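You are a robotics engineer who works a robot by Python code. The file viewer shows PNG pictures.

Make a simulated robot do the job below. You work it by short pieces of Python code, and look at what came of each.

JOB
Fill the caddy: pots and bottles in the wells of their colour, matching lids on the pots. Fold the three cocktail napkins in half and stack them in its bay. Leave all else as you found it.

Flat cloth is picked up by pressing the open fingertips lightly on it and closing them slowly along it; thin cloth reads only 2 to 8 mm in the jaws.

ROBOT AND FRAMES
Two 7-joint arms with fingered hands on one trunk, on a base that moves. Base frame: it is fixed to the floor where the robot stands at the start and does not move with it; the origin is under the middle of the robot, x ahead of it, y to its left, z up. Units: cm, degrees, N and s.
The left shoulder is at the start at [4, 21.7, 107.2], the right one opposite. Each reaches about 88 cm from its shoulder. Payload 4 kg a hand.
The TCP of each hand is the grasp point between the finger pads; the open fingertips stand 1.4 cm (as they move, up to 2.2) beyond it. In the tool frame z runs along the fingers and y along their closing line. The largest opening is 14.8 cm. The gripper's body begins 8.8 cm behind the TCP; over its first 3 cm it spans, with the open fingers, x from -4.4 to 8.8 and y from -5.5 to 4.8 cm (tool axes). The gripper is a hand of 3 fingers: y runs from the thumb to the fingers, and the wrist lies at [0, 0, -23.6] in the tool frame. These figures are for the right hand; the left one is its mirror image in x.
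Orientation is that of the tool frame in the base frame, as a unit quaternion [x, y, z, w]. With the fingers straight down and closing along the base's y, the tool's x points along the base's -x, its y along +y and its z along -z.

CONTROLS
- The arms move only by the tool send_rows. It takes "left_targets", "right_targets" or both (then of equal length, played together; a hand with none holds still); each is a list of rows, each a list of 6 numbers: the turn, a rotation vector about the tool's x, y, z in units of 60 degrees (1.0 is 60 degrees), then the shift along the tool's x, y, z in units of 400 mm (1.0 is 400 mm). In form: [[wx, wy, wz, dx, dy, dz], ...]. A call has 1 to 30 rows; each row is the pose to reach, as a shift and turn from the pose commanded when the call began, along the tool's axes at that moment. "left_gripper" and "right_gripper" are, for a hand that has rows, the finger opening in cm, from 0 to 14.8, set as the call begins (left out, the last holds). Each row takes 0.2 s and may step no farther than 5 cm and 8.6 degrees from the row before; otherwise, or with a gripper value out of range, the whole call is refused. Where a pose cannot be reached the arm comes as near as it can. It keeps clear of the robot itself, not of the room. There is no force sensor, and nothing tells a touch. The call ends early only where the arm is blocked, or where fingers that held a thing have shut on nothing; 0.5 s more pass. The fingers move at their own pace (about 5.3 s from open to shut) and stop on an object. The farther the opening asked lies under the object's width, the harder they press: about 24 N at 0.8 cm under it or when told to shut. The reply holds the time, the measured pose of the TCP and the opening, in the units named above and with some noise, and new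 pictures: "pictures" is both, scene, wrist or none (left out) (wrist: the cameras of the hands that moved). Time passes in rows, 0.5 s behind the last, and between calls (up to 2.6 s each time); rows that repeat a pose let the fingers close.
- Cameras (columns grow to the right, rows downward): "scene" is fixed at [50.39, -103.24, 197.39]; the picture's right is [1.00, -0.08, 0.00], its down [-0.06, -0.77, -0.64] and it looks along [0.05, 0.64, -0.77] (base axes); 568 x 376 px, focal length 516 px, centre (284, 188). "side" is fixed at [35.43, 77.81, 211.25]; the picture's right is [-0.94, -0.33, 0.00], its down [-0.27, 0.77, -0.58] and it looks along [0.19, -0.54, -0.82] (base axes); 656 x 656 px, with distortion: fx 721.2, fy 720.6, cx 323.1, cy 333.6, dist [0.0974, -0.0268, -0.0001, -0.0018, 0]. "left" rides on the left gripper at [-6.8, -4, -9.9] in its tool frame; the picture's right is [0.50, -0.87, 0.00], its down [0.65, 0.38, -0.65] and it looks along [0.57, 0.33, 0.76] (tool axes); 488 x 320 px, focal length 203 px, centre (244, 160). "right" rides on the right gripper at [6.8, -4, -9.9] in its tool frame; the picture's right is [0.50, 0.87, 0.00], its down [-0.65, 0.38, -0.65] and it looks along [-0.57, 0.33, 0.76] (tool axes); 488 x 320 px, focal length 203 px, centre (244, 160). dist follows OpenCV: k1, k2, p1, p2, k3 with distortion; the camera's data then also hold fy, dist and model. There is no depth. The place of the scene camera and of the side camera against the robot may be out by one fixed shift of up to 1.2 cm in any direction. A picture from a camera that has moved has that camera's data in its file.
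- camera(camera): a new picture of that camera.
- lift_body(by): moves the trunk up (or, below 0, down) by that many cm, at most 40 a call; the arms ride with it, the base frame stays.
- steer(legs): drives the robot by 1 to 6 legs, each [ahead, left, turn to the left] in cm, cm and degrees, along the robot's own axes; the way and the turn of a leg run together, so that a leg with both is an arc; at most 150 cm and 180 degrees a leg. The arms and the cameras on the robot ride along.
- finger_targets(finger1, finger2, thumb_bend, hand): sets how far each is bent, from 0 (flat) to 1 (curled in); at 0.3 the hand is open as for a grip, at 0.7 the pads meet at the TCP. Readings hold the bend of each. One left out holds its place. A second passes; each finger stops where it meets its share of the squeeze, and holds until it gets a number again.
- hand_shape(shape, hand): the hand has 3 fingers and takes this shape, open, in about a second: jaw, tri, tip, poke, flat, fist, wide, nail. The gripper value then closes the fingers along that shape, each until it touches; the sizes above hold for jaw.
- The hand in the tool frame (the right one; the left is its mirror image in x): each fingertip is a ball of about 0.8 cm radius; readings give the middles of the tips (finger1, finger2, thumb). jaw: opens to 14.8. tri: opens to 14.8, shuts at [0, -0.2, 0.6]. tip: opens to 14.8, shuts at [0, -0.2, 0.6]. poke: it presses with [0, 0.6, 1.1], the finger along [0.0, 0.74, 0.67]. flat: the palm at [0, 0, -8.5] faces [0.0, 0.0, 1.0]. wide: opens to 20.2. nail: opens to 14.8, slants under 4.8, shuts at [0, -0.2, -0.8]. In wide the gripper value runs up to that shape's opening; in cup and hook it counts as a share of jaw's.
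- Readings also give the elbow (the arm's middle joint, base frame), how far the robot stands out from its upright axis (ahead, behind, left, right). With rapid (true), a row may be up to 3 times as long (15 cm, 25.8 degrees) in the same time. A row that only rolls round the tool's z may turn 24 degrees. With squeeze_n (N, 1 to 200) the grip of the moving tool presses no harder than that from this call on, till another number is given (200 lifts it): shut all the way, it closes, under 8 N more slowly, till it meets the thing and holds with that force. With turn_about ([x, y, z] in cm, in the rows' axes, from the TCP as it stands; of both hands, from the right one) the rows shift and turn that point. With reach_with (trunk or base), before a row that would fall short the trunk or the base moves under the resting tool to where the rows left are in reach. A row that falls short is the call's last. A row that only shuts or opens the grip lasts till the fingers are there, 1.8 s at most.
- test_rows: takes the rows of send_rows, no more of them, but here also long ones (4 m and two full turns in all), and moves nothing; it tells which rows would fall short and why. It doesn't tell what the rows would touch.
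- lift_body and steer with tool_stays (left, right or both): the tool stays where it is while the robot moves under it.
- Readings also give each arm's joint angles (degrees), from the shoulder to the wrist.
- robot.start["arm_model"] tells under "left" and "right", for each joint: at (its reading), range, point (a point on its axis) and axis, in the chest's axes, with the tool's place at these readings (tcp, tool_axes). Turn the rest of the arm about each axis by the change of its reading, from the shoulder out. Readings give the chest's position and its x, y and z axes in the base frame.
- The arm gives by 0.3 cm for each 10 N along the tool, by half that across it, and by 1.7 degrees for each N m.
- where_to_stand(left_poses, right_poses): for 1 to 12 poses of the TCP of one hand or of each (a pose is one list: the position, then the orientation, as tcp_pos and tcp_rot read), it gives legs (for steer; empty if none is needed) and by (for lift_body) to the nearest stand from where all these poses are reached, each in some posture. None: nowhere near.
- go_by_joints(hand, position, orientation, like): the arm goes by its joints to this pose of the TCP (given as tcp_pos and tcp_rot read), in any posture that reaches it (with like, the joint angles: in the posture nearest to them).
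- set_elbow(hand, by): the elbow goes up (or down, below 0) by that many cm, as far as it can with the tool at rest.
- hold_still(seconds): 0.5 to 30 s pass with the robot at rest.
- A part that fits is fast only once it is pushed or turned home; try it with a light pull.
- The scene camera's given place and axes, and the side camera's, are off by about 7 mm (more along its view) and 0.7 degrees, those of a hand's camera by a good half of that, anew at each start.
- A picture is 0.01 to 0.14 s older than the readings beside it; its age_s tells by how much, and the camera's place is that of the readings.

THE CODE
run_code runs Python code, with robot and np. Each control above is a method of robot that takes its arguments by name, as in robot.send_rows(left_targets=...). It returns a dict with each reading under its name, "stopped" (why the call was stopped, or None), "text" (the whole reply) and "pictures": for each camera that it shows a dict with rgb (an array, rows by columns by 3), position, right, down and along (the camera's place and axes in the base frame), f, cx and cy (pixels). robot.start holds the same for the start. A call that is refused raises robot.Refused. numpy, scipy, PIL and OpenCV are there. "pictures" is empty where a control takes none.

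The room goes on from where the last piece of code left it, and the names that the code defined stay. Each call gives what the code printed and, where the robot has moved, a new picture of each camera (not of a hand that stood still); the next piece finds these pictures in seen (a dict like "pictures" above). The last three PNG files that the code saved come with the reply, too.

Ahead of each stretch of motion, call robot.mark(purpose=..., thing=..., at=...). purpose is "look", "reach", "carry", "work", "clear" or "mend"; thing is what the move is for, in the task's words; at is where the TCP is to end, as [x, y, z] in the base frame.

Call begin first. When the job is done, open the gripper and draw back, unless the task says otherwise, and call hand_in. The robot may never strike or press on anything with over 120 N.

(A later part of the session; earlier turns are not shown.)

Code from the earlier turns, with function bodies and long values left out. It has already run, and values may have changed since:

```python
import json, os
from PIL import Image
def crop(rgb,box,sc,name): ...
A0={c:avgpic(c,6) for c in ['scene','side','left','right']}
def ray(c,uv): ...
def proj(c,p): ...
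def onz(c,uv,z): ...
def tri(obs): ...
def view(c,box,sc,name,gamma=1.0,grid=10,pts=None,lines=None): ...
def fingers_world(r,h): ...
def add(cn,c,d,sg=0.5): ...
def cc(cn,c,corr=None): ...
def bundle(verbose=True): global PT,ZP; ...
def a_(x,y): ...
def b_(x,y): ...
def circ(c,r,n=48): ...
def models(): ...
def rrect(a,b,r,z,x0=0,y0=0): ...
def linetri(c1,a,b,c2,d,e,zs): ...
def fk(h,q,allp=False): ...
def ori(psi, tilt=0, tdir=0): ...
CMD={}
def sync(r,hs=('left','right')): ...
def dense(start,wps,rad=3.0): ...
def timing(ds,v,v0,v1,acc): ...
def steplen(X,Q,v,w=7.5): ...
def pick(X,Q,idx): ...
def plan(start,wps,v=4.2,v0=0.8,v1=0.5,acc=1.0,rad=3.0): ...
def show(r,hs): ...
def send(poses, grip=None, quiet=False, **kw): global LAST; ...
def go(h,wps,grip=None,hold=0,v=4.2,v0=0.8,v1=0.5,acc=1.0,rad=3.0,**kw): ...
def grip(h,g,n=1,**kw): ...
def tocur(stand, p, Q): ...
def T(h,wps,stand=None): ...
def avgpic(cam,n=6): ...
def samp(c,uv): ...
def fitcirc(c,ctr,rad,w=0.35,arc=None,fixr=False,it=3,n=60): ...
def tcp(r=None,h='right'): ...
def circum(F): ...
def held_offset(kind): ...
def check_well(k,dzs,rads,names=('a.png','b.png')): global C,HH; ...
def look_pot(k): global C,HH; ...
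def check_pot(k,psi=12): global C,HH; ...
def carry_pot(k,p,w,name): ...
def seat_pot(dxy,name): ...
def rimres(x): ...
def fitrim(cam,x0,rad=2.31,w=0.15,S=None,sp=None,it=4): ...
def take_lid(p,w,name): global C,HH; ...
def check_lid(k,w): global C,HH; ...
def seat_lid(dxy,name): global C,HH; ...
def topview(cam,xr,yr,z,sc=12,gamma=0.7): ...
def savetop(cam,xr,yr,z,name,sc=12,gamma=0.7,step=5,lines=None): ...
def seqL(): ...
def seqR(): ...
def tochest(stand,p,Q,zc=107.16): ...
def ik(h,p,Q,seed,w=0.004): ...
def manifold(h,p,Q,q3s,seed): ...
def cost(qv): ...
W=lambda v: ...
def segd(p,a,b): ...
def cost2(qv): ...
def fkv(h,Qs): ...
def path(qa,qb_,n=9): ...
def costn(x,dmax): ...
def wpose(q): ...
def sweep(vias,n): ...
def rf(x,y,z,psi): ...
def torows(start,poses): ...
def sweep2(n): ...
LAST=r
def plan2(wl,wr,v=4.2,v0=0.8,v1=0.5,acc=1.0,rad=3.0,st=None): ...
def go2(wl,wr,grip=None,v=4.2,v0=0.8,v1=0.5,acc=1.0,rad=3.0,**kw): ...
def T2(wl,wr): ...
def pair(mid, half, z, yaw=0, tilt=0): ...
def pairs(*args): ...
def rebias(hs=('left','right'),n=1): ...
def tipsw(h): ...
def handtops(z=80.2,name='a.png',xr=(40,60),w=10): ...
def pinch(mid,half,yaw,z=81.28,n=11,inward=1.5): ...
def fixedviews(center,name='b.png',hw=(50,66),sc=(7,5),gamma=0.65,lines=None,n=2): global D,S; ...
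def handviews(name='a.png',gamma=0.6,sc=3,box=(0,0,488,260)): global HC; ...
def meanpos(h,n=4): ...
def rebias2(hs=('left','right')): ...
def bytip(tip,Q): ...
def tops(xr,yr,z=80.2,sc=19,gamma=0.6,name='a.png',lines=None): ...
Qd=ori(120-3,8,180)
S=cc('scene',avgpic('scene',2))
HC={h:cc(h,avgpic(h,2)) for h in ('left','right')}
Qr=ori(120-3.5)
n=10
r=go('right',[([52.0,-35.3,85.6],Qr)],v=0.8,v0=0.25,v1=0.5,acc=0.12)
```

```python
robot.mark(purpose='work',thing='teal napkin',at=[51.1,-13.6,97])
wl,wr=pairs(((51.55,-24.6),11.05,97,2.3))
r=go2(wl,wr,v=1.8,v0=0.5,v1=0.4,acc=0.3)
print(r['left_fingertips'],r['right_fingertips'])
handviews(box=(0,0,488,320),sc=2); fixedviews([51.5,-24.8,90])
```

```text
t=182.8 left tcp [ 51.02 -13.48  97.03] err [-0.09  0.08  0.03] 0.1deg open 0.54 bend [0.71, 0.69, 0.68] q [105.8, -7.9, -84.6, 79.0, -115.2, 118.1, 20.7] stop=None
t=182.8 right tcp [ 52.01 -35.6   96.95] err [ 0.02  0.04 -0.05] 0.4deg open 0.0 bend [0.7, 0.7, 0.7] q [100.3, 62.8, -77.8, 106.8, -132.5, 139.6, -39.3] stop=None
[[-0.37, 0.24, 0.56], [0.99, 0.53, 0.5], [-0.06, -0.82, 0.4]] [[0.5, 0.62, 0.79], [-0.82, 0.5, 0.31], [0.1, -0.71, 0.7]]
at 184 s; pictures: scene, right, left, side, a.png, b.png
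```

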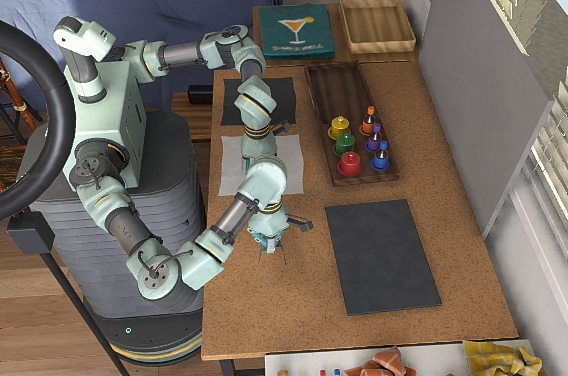

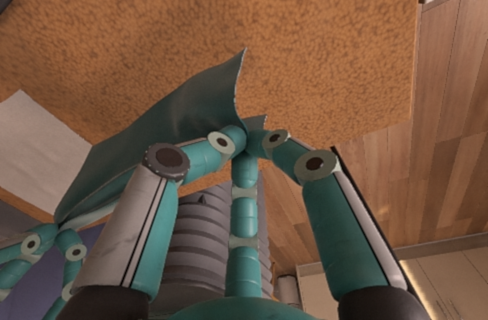

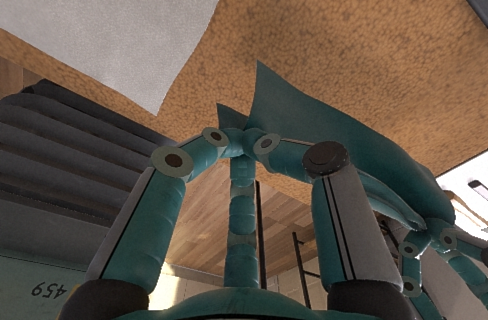

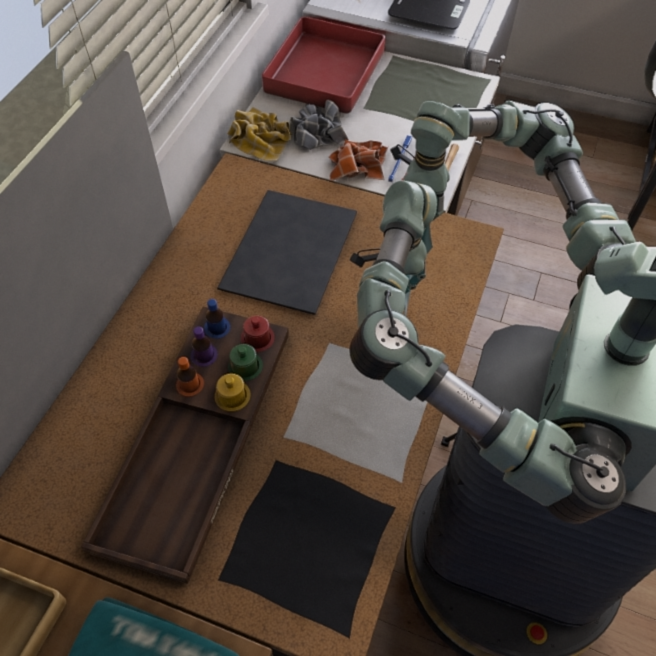

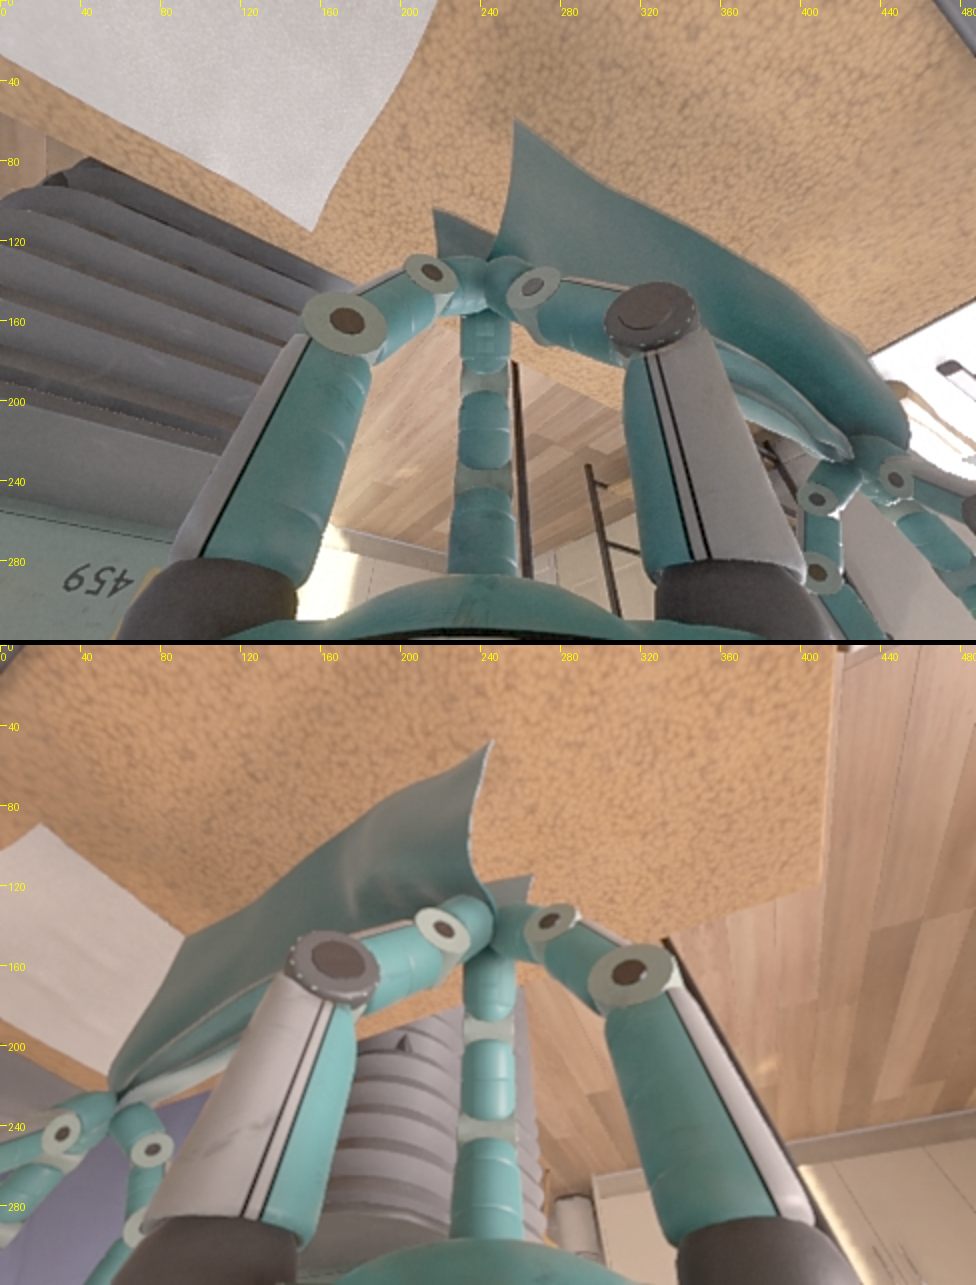

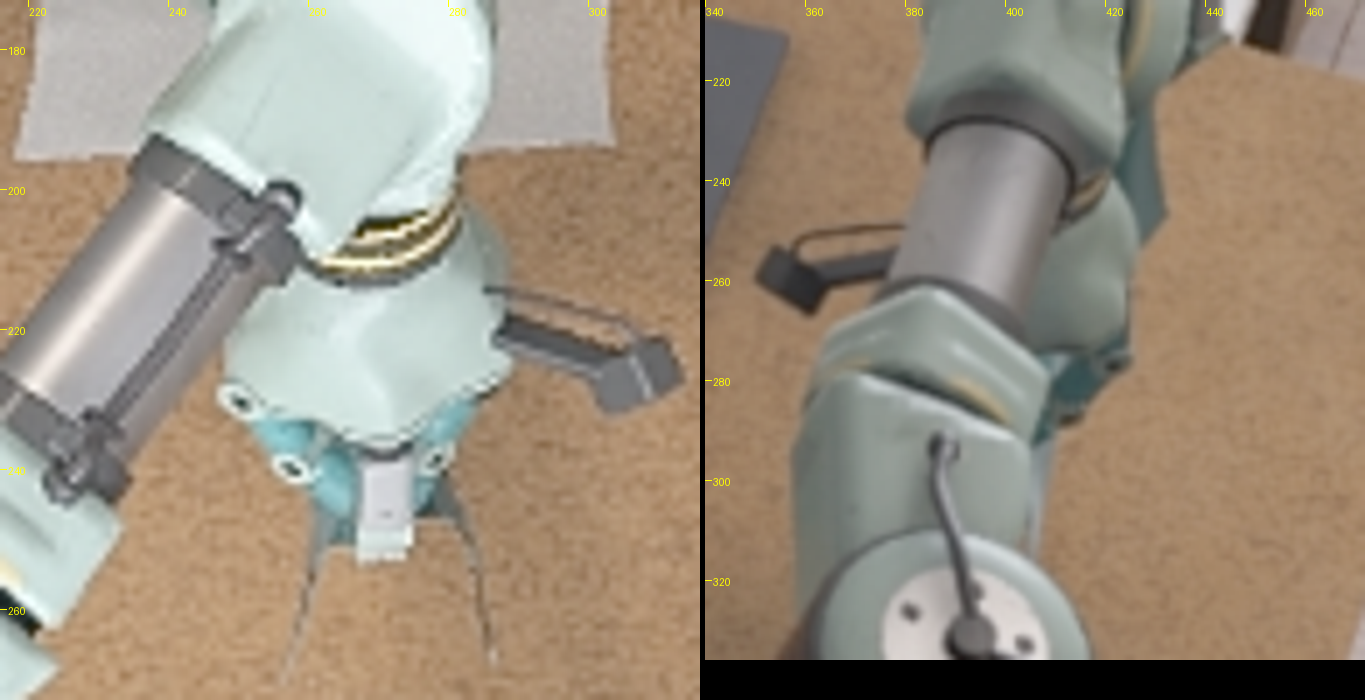

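```python
print('RF',tri([(HC['right'],(246.5,47.5)),(S,(286.7,268))]))
print('RN',tri([(HC['right'],(266,115)),(S,(256.5,271.5))]))
print('LF',tri([(HC['left'],(257.5,59)),(HC['right'],(93,146))]))
for z in (84.5,85,85.5): print(z,'LN',onz(HC['left'],(217,104),z),'LF',onz(HC['left'],(257.5,59),z))
bay=[onz(cc('side',A0['side']),uv,83.5) for uv in [(75+349/4,300+394/4),(75+680/4,300+482/4),(75+433/4,300+1090/4),(75+57/4,300+970/4)]]
print(np.array(bay))
BAY=np.array(bay+bay[:1])
savetop(cc('side',A0['side']),(64,96),(8,54),83.5,'a.png',sc=24,gamma=0.5,lines=[BAY])
savetop(cc('scene',A0['scene']),(64,96),(8,54),83.5,'b.png',sc=24,gamma=0.5,lines=[BAY])
```

```text
RF (array([ 55.59, -37.87,  89.19]), [array([0. , 0.8]), array([0.2, 0.1])])
RN (array([ 48.14, -36.52,  86.55]), [array([ 0. , -0.1]), array([-0., -0.])])
LF (array([ 53.71, -13.52,  85.02]), [array([ 0.1, -0.2]), array([0.2, 0.2])])
84.5 LN [ 46.91 -12.37  84.5 ] LF [ 53.59 -13.62  84.5 ]
85 LN [ 47.15 -12.3   85.  ] LF [ 53.68 -13.52  85.  ]
85.5 LN [ 47.38 -12.23  85.5 ] LF [ 53.78 -13.43  85.5 ]
[[90.12 18.61 83.5 ]
 [72.42 17.81 83.5 ]
 [70.94 48.59 83.5 ]
 [88.88 49.08 83.5 ]]
at 184 s; pictures: a.png, b.png
```

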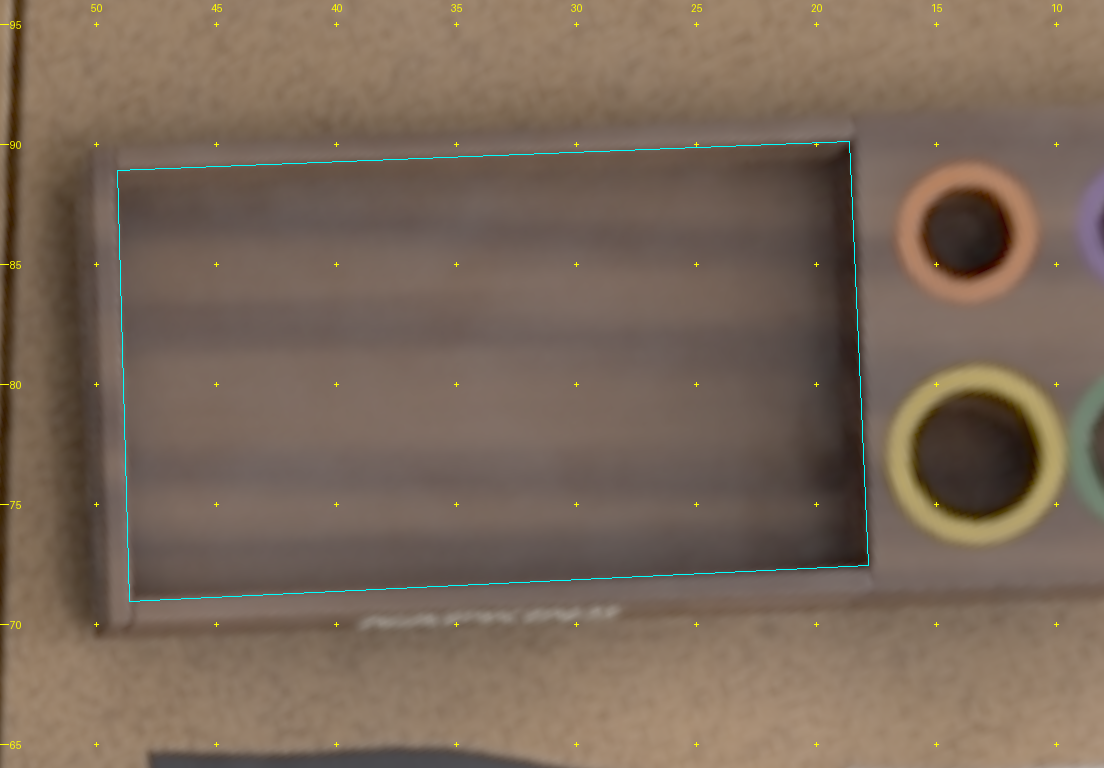

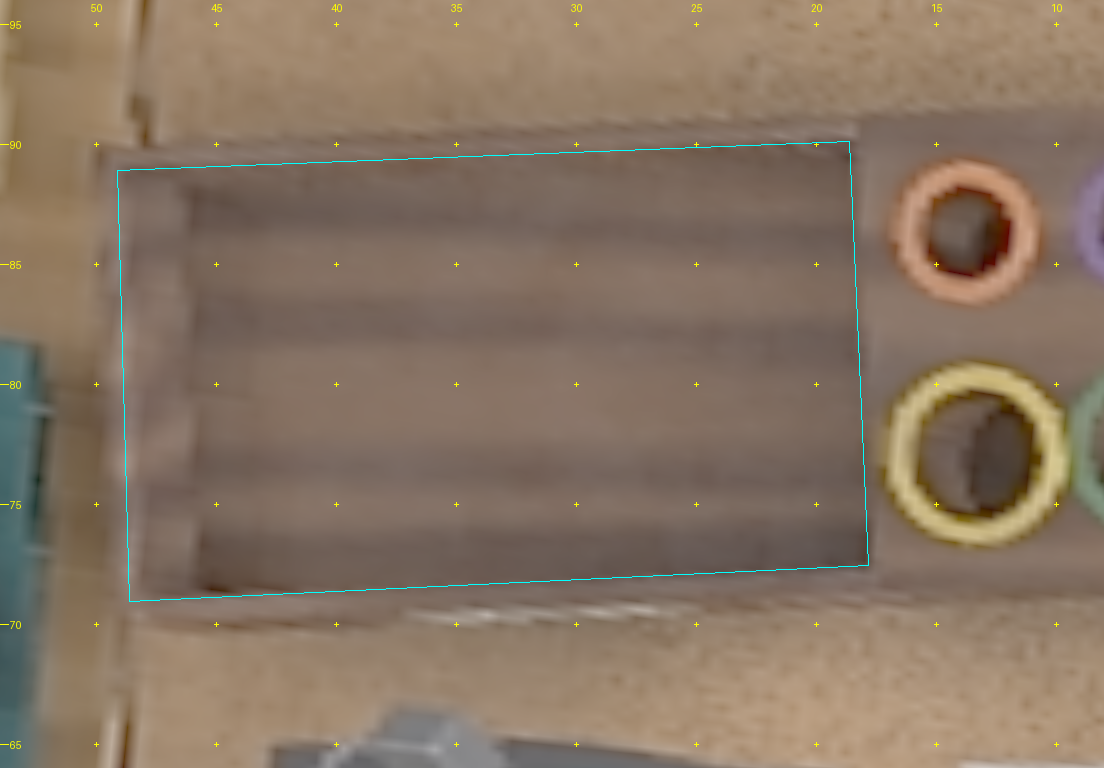

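```python
S=cc('scene',avgpic('scene',8)); HC={h:cc(h,avgpic(h,4)) for h in ('left','right')}; D=cc('side',avgpic('side',3))
view(S,(245,225,305,290),14,'a.png',0.9,grid=5)
im=Image.new('RGB',(1500,900))
view(HC['left'],(350,140,475,290),6,'/tmp/t.png',0.55,grid=20); im.paste(Image.open('/tmp/t.png'),(0,0))
view(HC['right'],(20,110,145,260),6,'/tmp/t.png',0.55,grid=20); im.paste(Image.open('/tmp/t.png'),(752,0)); os.remove('/tmp/t.png'); im.save('b.png')
for z in (85,86,87,88,89):
    p=onz(HC['right'],(246.5,47.5),z); q=onz(HC['right'],(266,115),z); print(z,p,proj(S,p),proj(HC['left'],p),'| near',q,proj(S,q),proj(D,q))
```

```text
85 [ 54.83 -37.49  85.  ] [283.82 275.84] [403.31 151.05] | near [ 47.3  -36.28  85.  ] [253.39 274.14] [435.25 253.52]
86 [ 55.02 -37.59  86.  ] [284.59 274.04] [409.47 154.98] | near [ 47.84 -36.43  86.  ] [255.36 272.41] [433.71 249.58]
87 [ 55.21 -37.68  87.  ] [285.37 272.22] [416.01 159.15] | near [ 48.37 -36.58  87.  ] [257.36 270.67] [432.17 245.62]
88 [ 55.41 -37.78  88.  ] [286.17 270.38] [422.98 163.6 ] | near [ 48.91 -36.74  88.  ] [259.39 268.9 ] [430.61 241.62]
89 [ 55.6  -37.87  89.  ] [286.97 268.51] [430.4  168.34] | near [ 49.45 -36.89  89.  ] [261.44 267.1 ] [429.04 237.58]
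at 184 s; pictures: a.png, b.png
```

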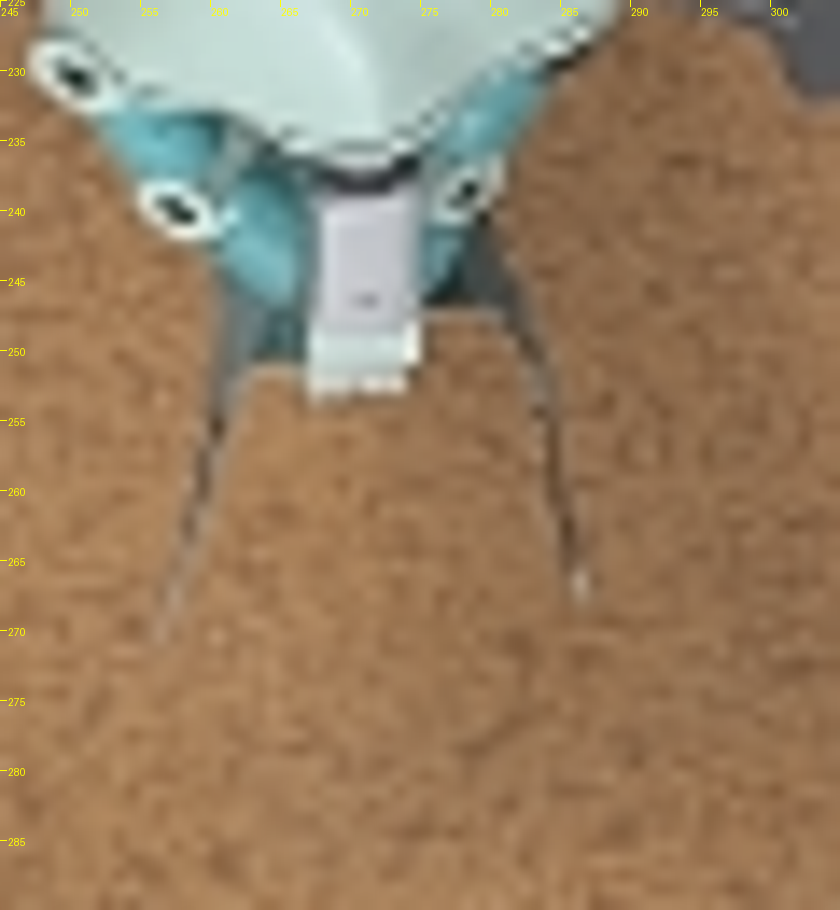

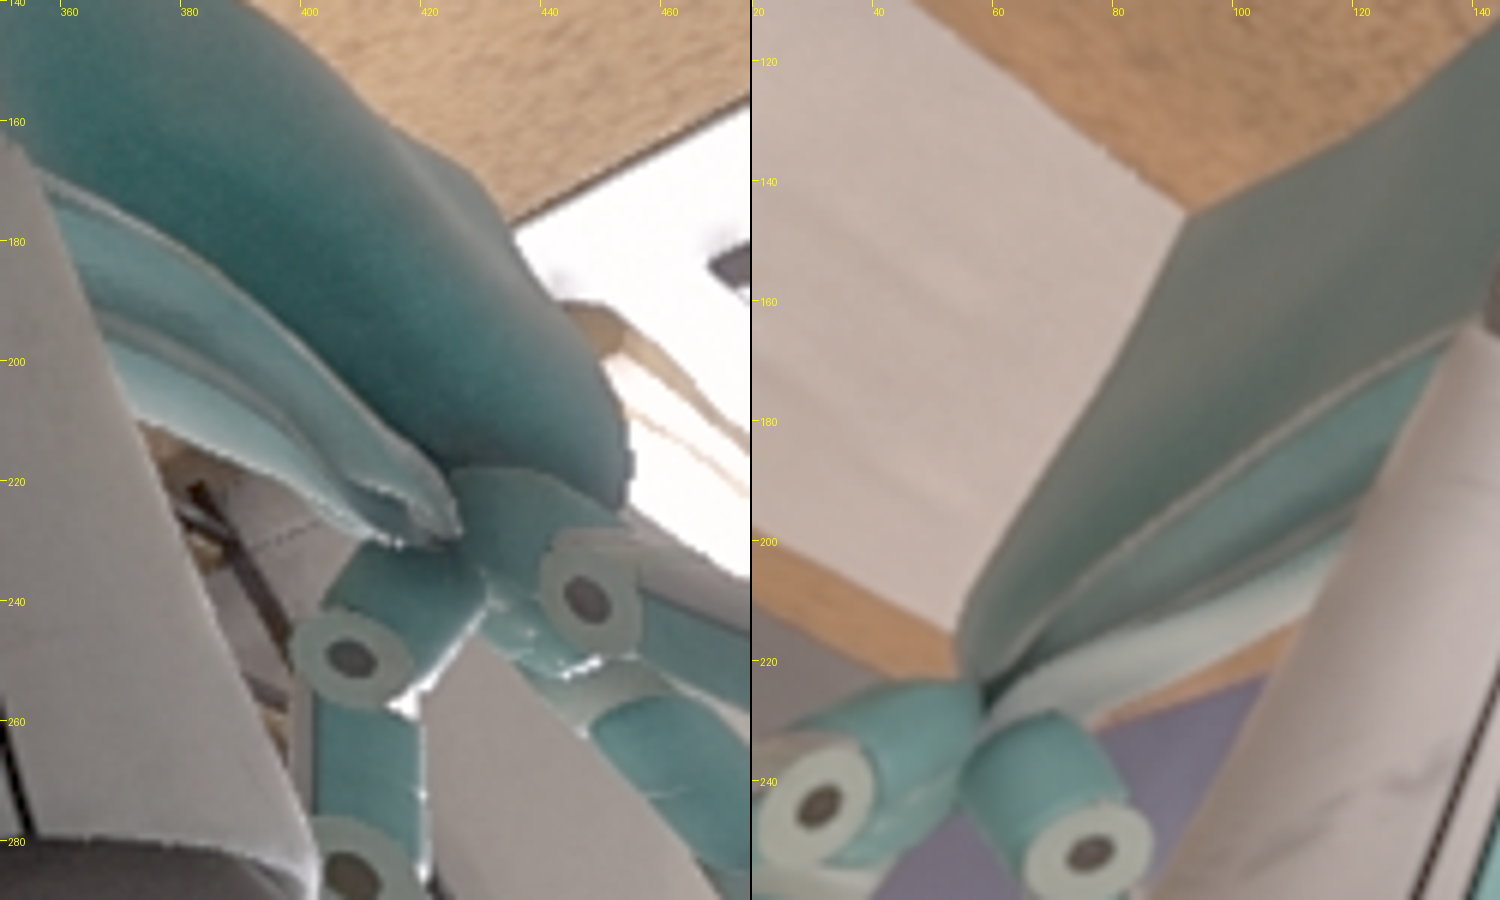

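```python
x,y,hd=LAST['robot x, y, heading']
robot.mark(purpose='carry',thing='teal napkin',at=[53.8,15.3,97])
r=robot.steer(legs=[[11.2-x,29.5-y,0]]); LAST=r; sync(r); print(r['text'])
def bx(x,y=33.7): return (x,y)
HALF=11.1
path_in=[((64,33.0),HALF,98,2.3,8),((84,33.8),HALF,98.5,2.3,38),((95,34.3),HALF,97,2.3,55),((95,34.3),HALF,91.8,2.3,55)]
path_lay=[((90,34.1),HALF,89.3,2.3,50),((85,33.9),HALF,86.8,2.3,42),((80,33.7),HALF,85,2.3,32),((76.3,33.55),HALF,84.3,2.3,25)]
print(T2(*pairs(*(path_in+path_lay))))
```

```text
time: 186.5
left_tcp_pos: [53.54, 15.89, 97.04]
left_tcp_rot: [-0.517, 0.856, 0.001, 0.0]
left_opening: 0.54
left_shape: jaw
left_bend: [0.71, 0.69, 0.68]
left_fingertips: [[-0.37, 0.24, 0.56], [0.99, 0.53, 0.5], [-0.06, -0.82, 0.4]]
left_joint angles: [105.8, -8.0, -84.6, 78.9, -115.2, 118.1, 20.7]
left_elbow: [49.3, 43.6, 117.3]
right_tcp_pos: [54.59, -6.22, 97.0]
right_tcp_rot: [0.875, -0.483, -0.002, -0.001]
right_opening: 0.0
right_shape: jaw
right_bend: [0.7, 0.7, 0.7]
right_fingertips: [[0.5, 0.62, 0.79], [-0.82, 0.5, 0.31], [0.1, -0.71, 0.7]]
right_joint angles: [100.4, 62.9, -77.9, 106.8, -132.6, 139.7, -39.5]
right_elbow: [34.0, -22.9, 111.4]
trunk travel left (down, up): [-24.2, 26.3]
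robot x, y, heading: [11.22, 29.75, 0.4]
stands out: [53.0, 28.0, 28.0, 60.0]
chest position: [11.47, 29.59, 107.19]
chest axes: [[1.0, 0.0032, -0.0042], [-0.0032, 1.0, 0.0027], [0.0042, -0.0027, 1.0]]
every row is in reach
left fingertips at the last pose, as now bent (base frame): [[76.0, 45.2, 83.9], [75.2, 44.1, 83.4], [76.6, 44.4, 84.2]]
right fingertips at the last pose, as now bent (base frame): [[76.9, 21.8, 83.5], [76.1, 22.9, 83.7], [77.6, 22.8, 84.0]]
at 187 s; pictures: scene, right, left, side
```

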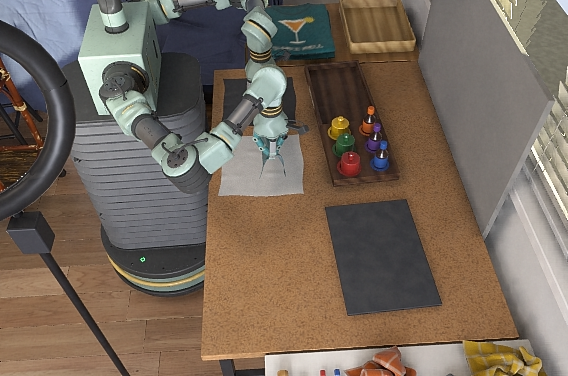

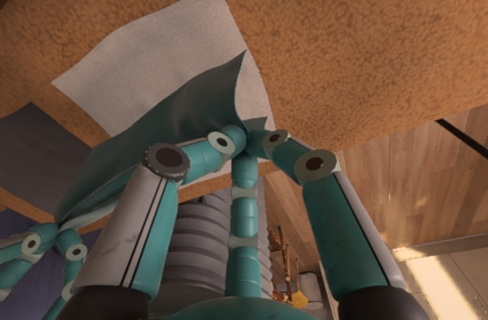

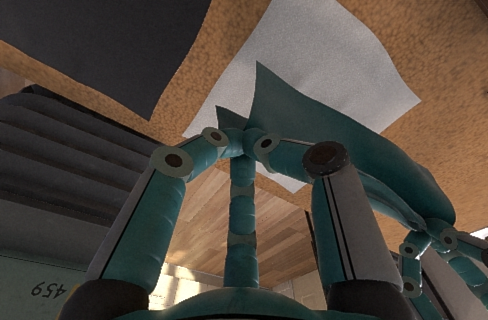

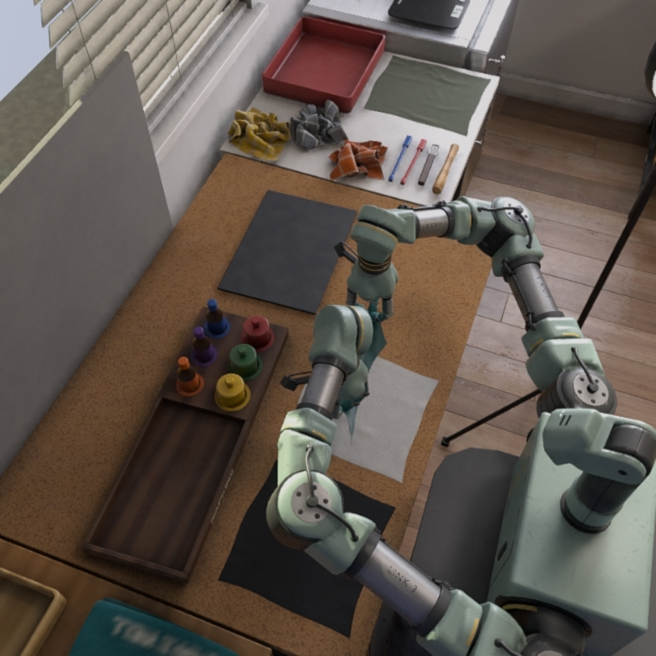

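```python
robot.mark(purpose='carry',thing='teal napkin',at=[94.5,45.4,96])
r=go2(*pairs(path_in[0],path_in[1],((95,34.3),HALF,96,2.3,55)),v=3.4,v0=0.6,v1=0.4,acc=0.5,rad=8)
handviews(box=(0,0,488,320),sc=2); fixedviews([88,34,88],lines=[BAY],hw=(55,80),sc=(6,4))
```

```text
t=193.4 left tcp [94.55 45.49 96.01] err [-0.    0.1   0.01] 0.1deg open 0.54 bend [0.71, 0.69, 0.68] q [91.2, 16.6, -87.0, 54.2, -148.9, 62.5, 6.0] stop=None
t=193.4 right tcp [95.46 23.16 96.1 ] err [ 0.01 -0.05  0.1 ] 0.3deg open 0.0 bend [0.7, 0.7, 0.7] q [91.3, 5.4, -86.6, 43.0, -146.0, 59.2, 2.9] stop=None
at 194 s; pictures: scene, right, left, side, a.png, b.png
```

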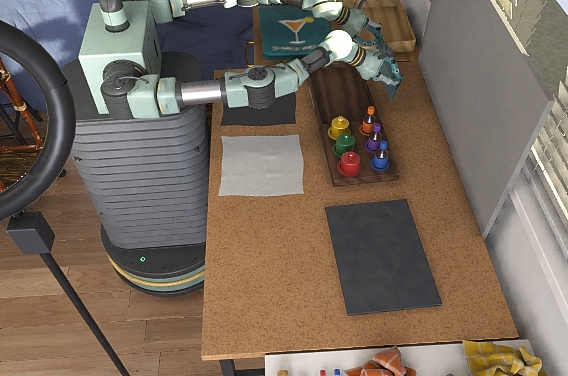

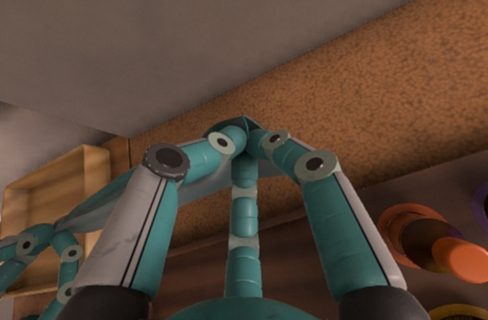

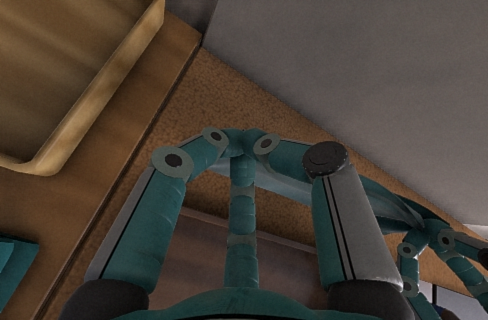

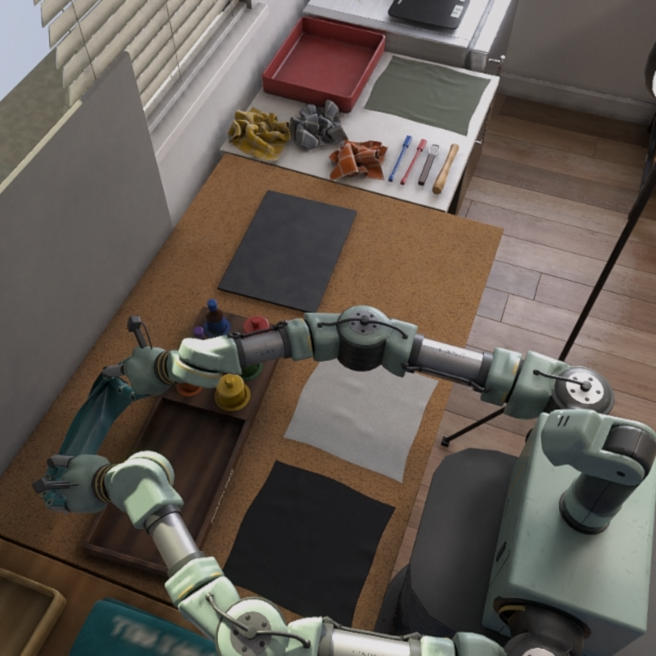

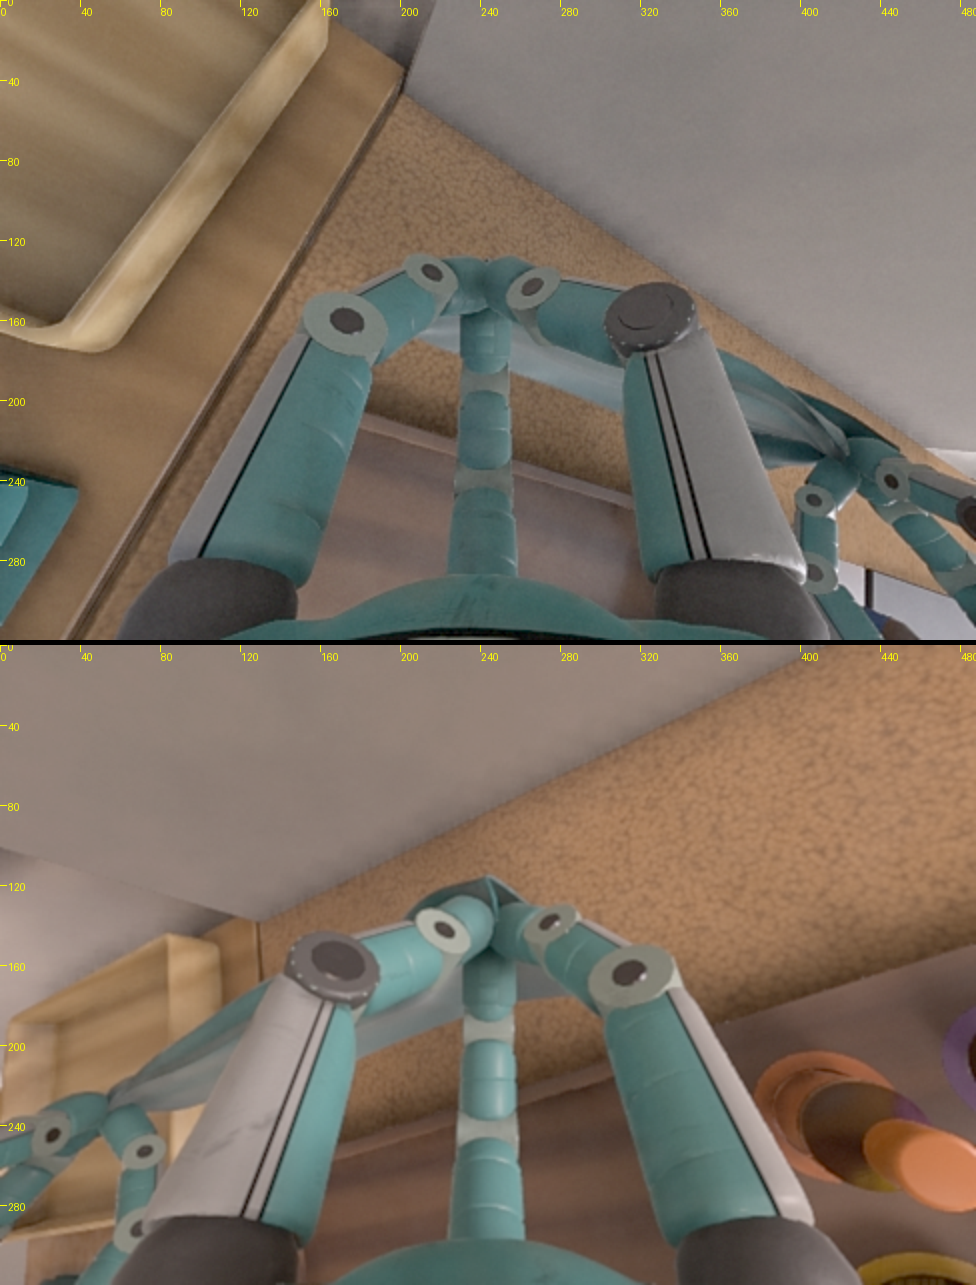

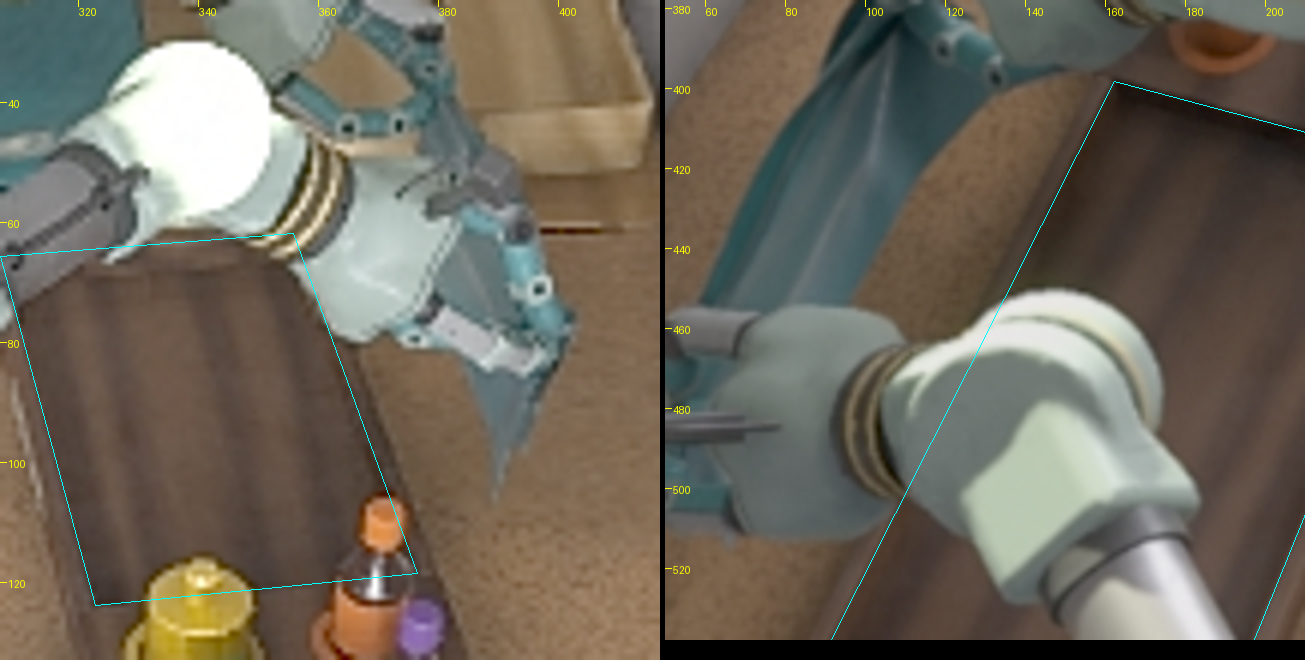

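```python
robot.mark(purpose='carry',thing='teal napkin',at=[76,44.7,84.3])
lay=[((93.8,34.3),HALF,91.8,2.3,55),((89.5,34.1),HALF,89.2,2.3,52),((85,33.9),HALF,86.6,2.3,45),((79.5,33.7),HALF,84.8,2.3,36)]
r=go2(*pairs(*lay),v=1.6,v0=0.5,v1=0.4,acc=0.3,rad=2)
handviews(box=(0,0,488,320),sc=2); fixedviews([83,34,84],lines=[BAY],hw=(45,80),sc=(7,4))
```

```text
t=198.5 left tcp [78.96 44.88 84.8 ] err [-0.09  0.09  0.  ] 0.2deg open 0.54 bend [0.71, 0.69, 0.68] q [91.1, 29.0, -97.0, 89.7, -147.0, 81.7, 17.9] stop=None
t=198.5 right tcp [79.97 22.57 84.84] err [ 0.02 -0.04  0.04] 0.2deg open 0.0 bend [0.7, 0.7, 0.7] q [91.9, 19.8, -98.5, 83.2, -144.1, 79.3, 18.0] stop=None
at 199 s; pictures: scene, right, left, side, a.png, b.png
```

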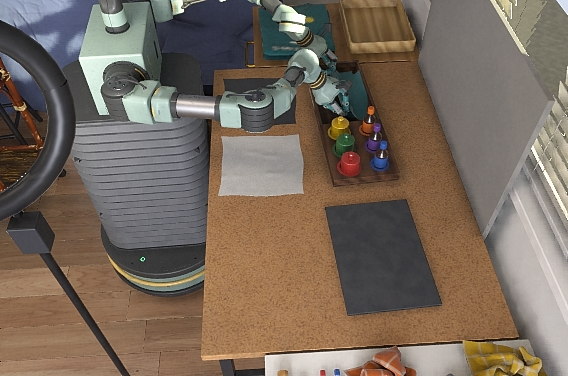

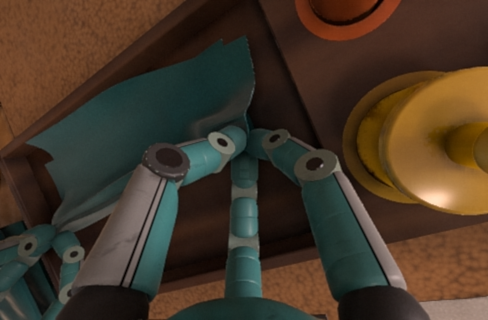

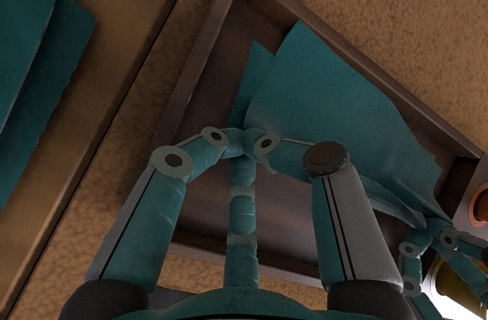

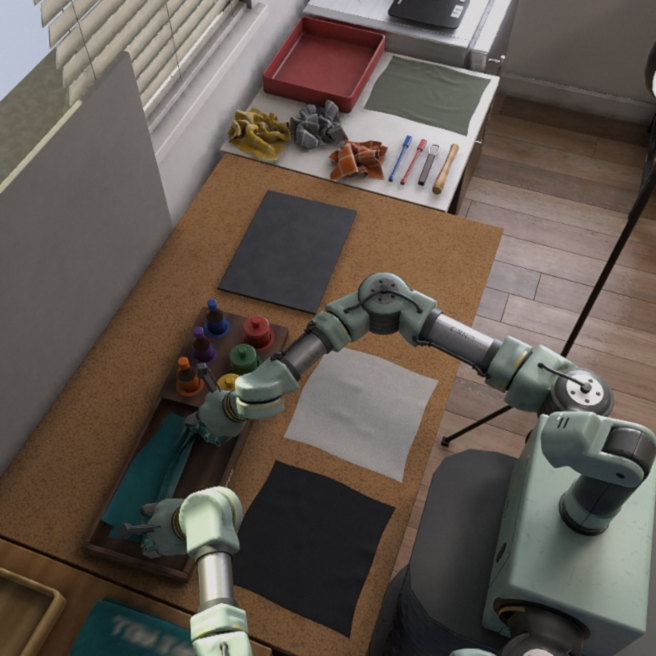

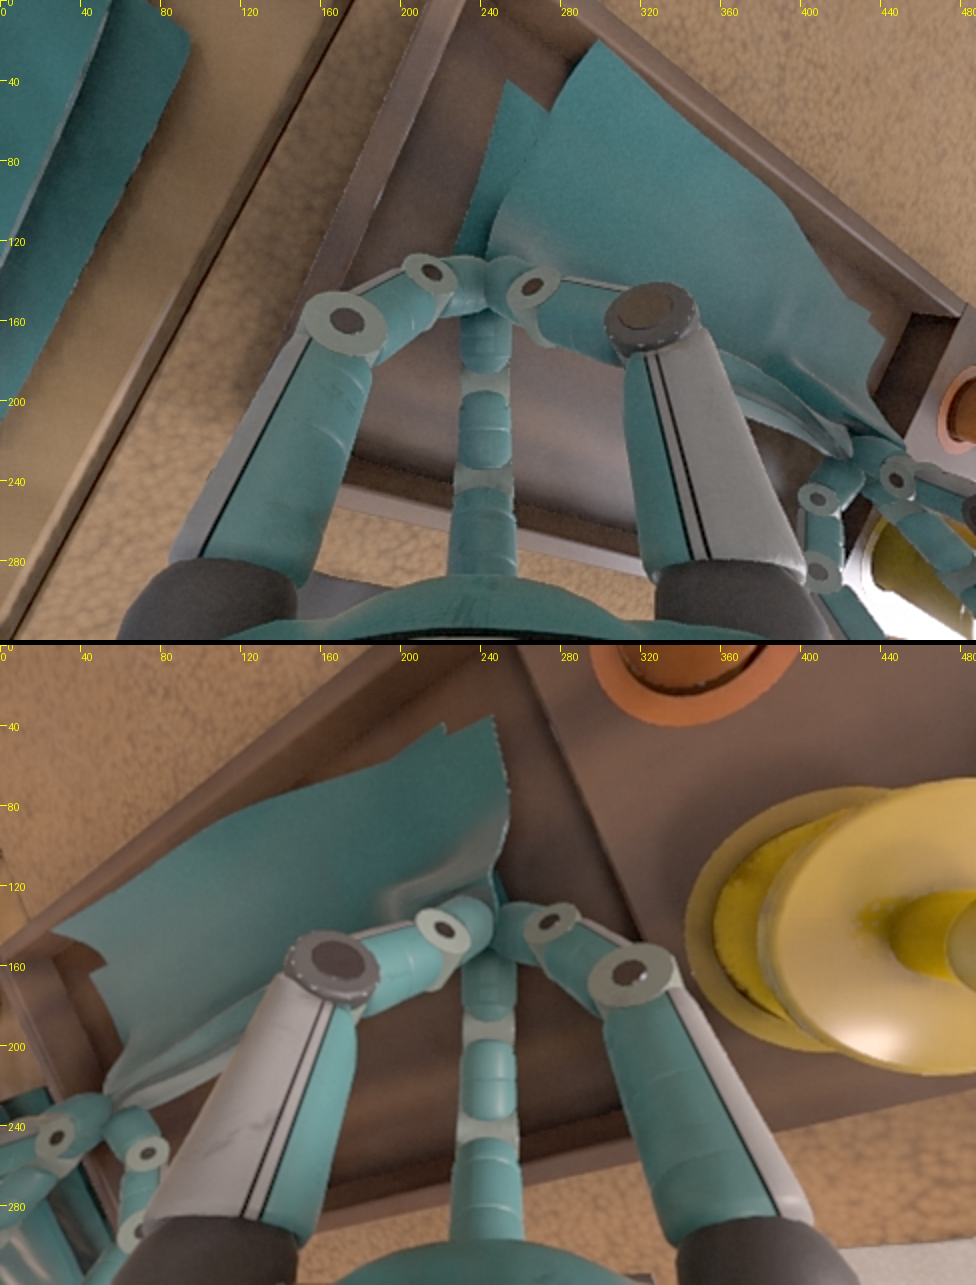

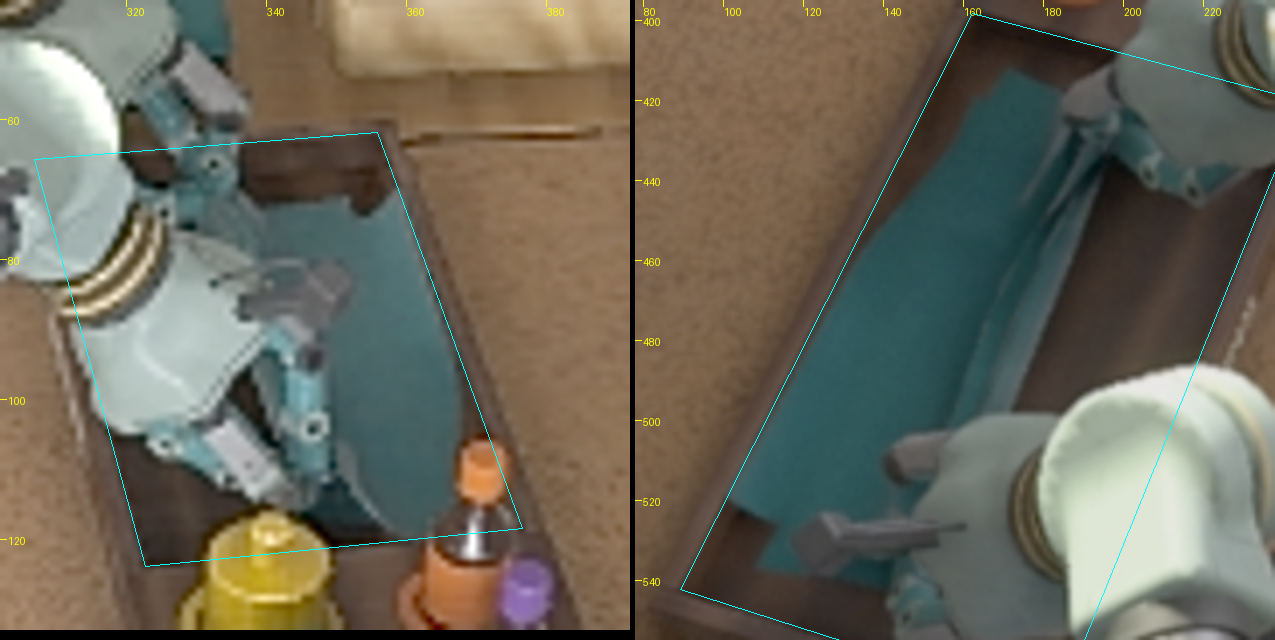

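```python
fixedviews((81,33.5,83),lines=[BAY]); handviews()
```

```text
at 199 s; pictures: b.png, a.png
```

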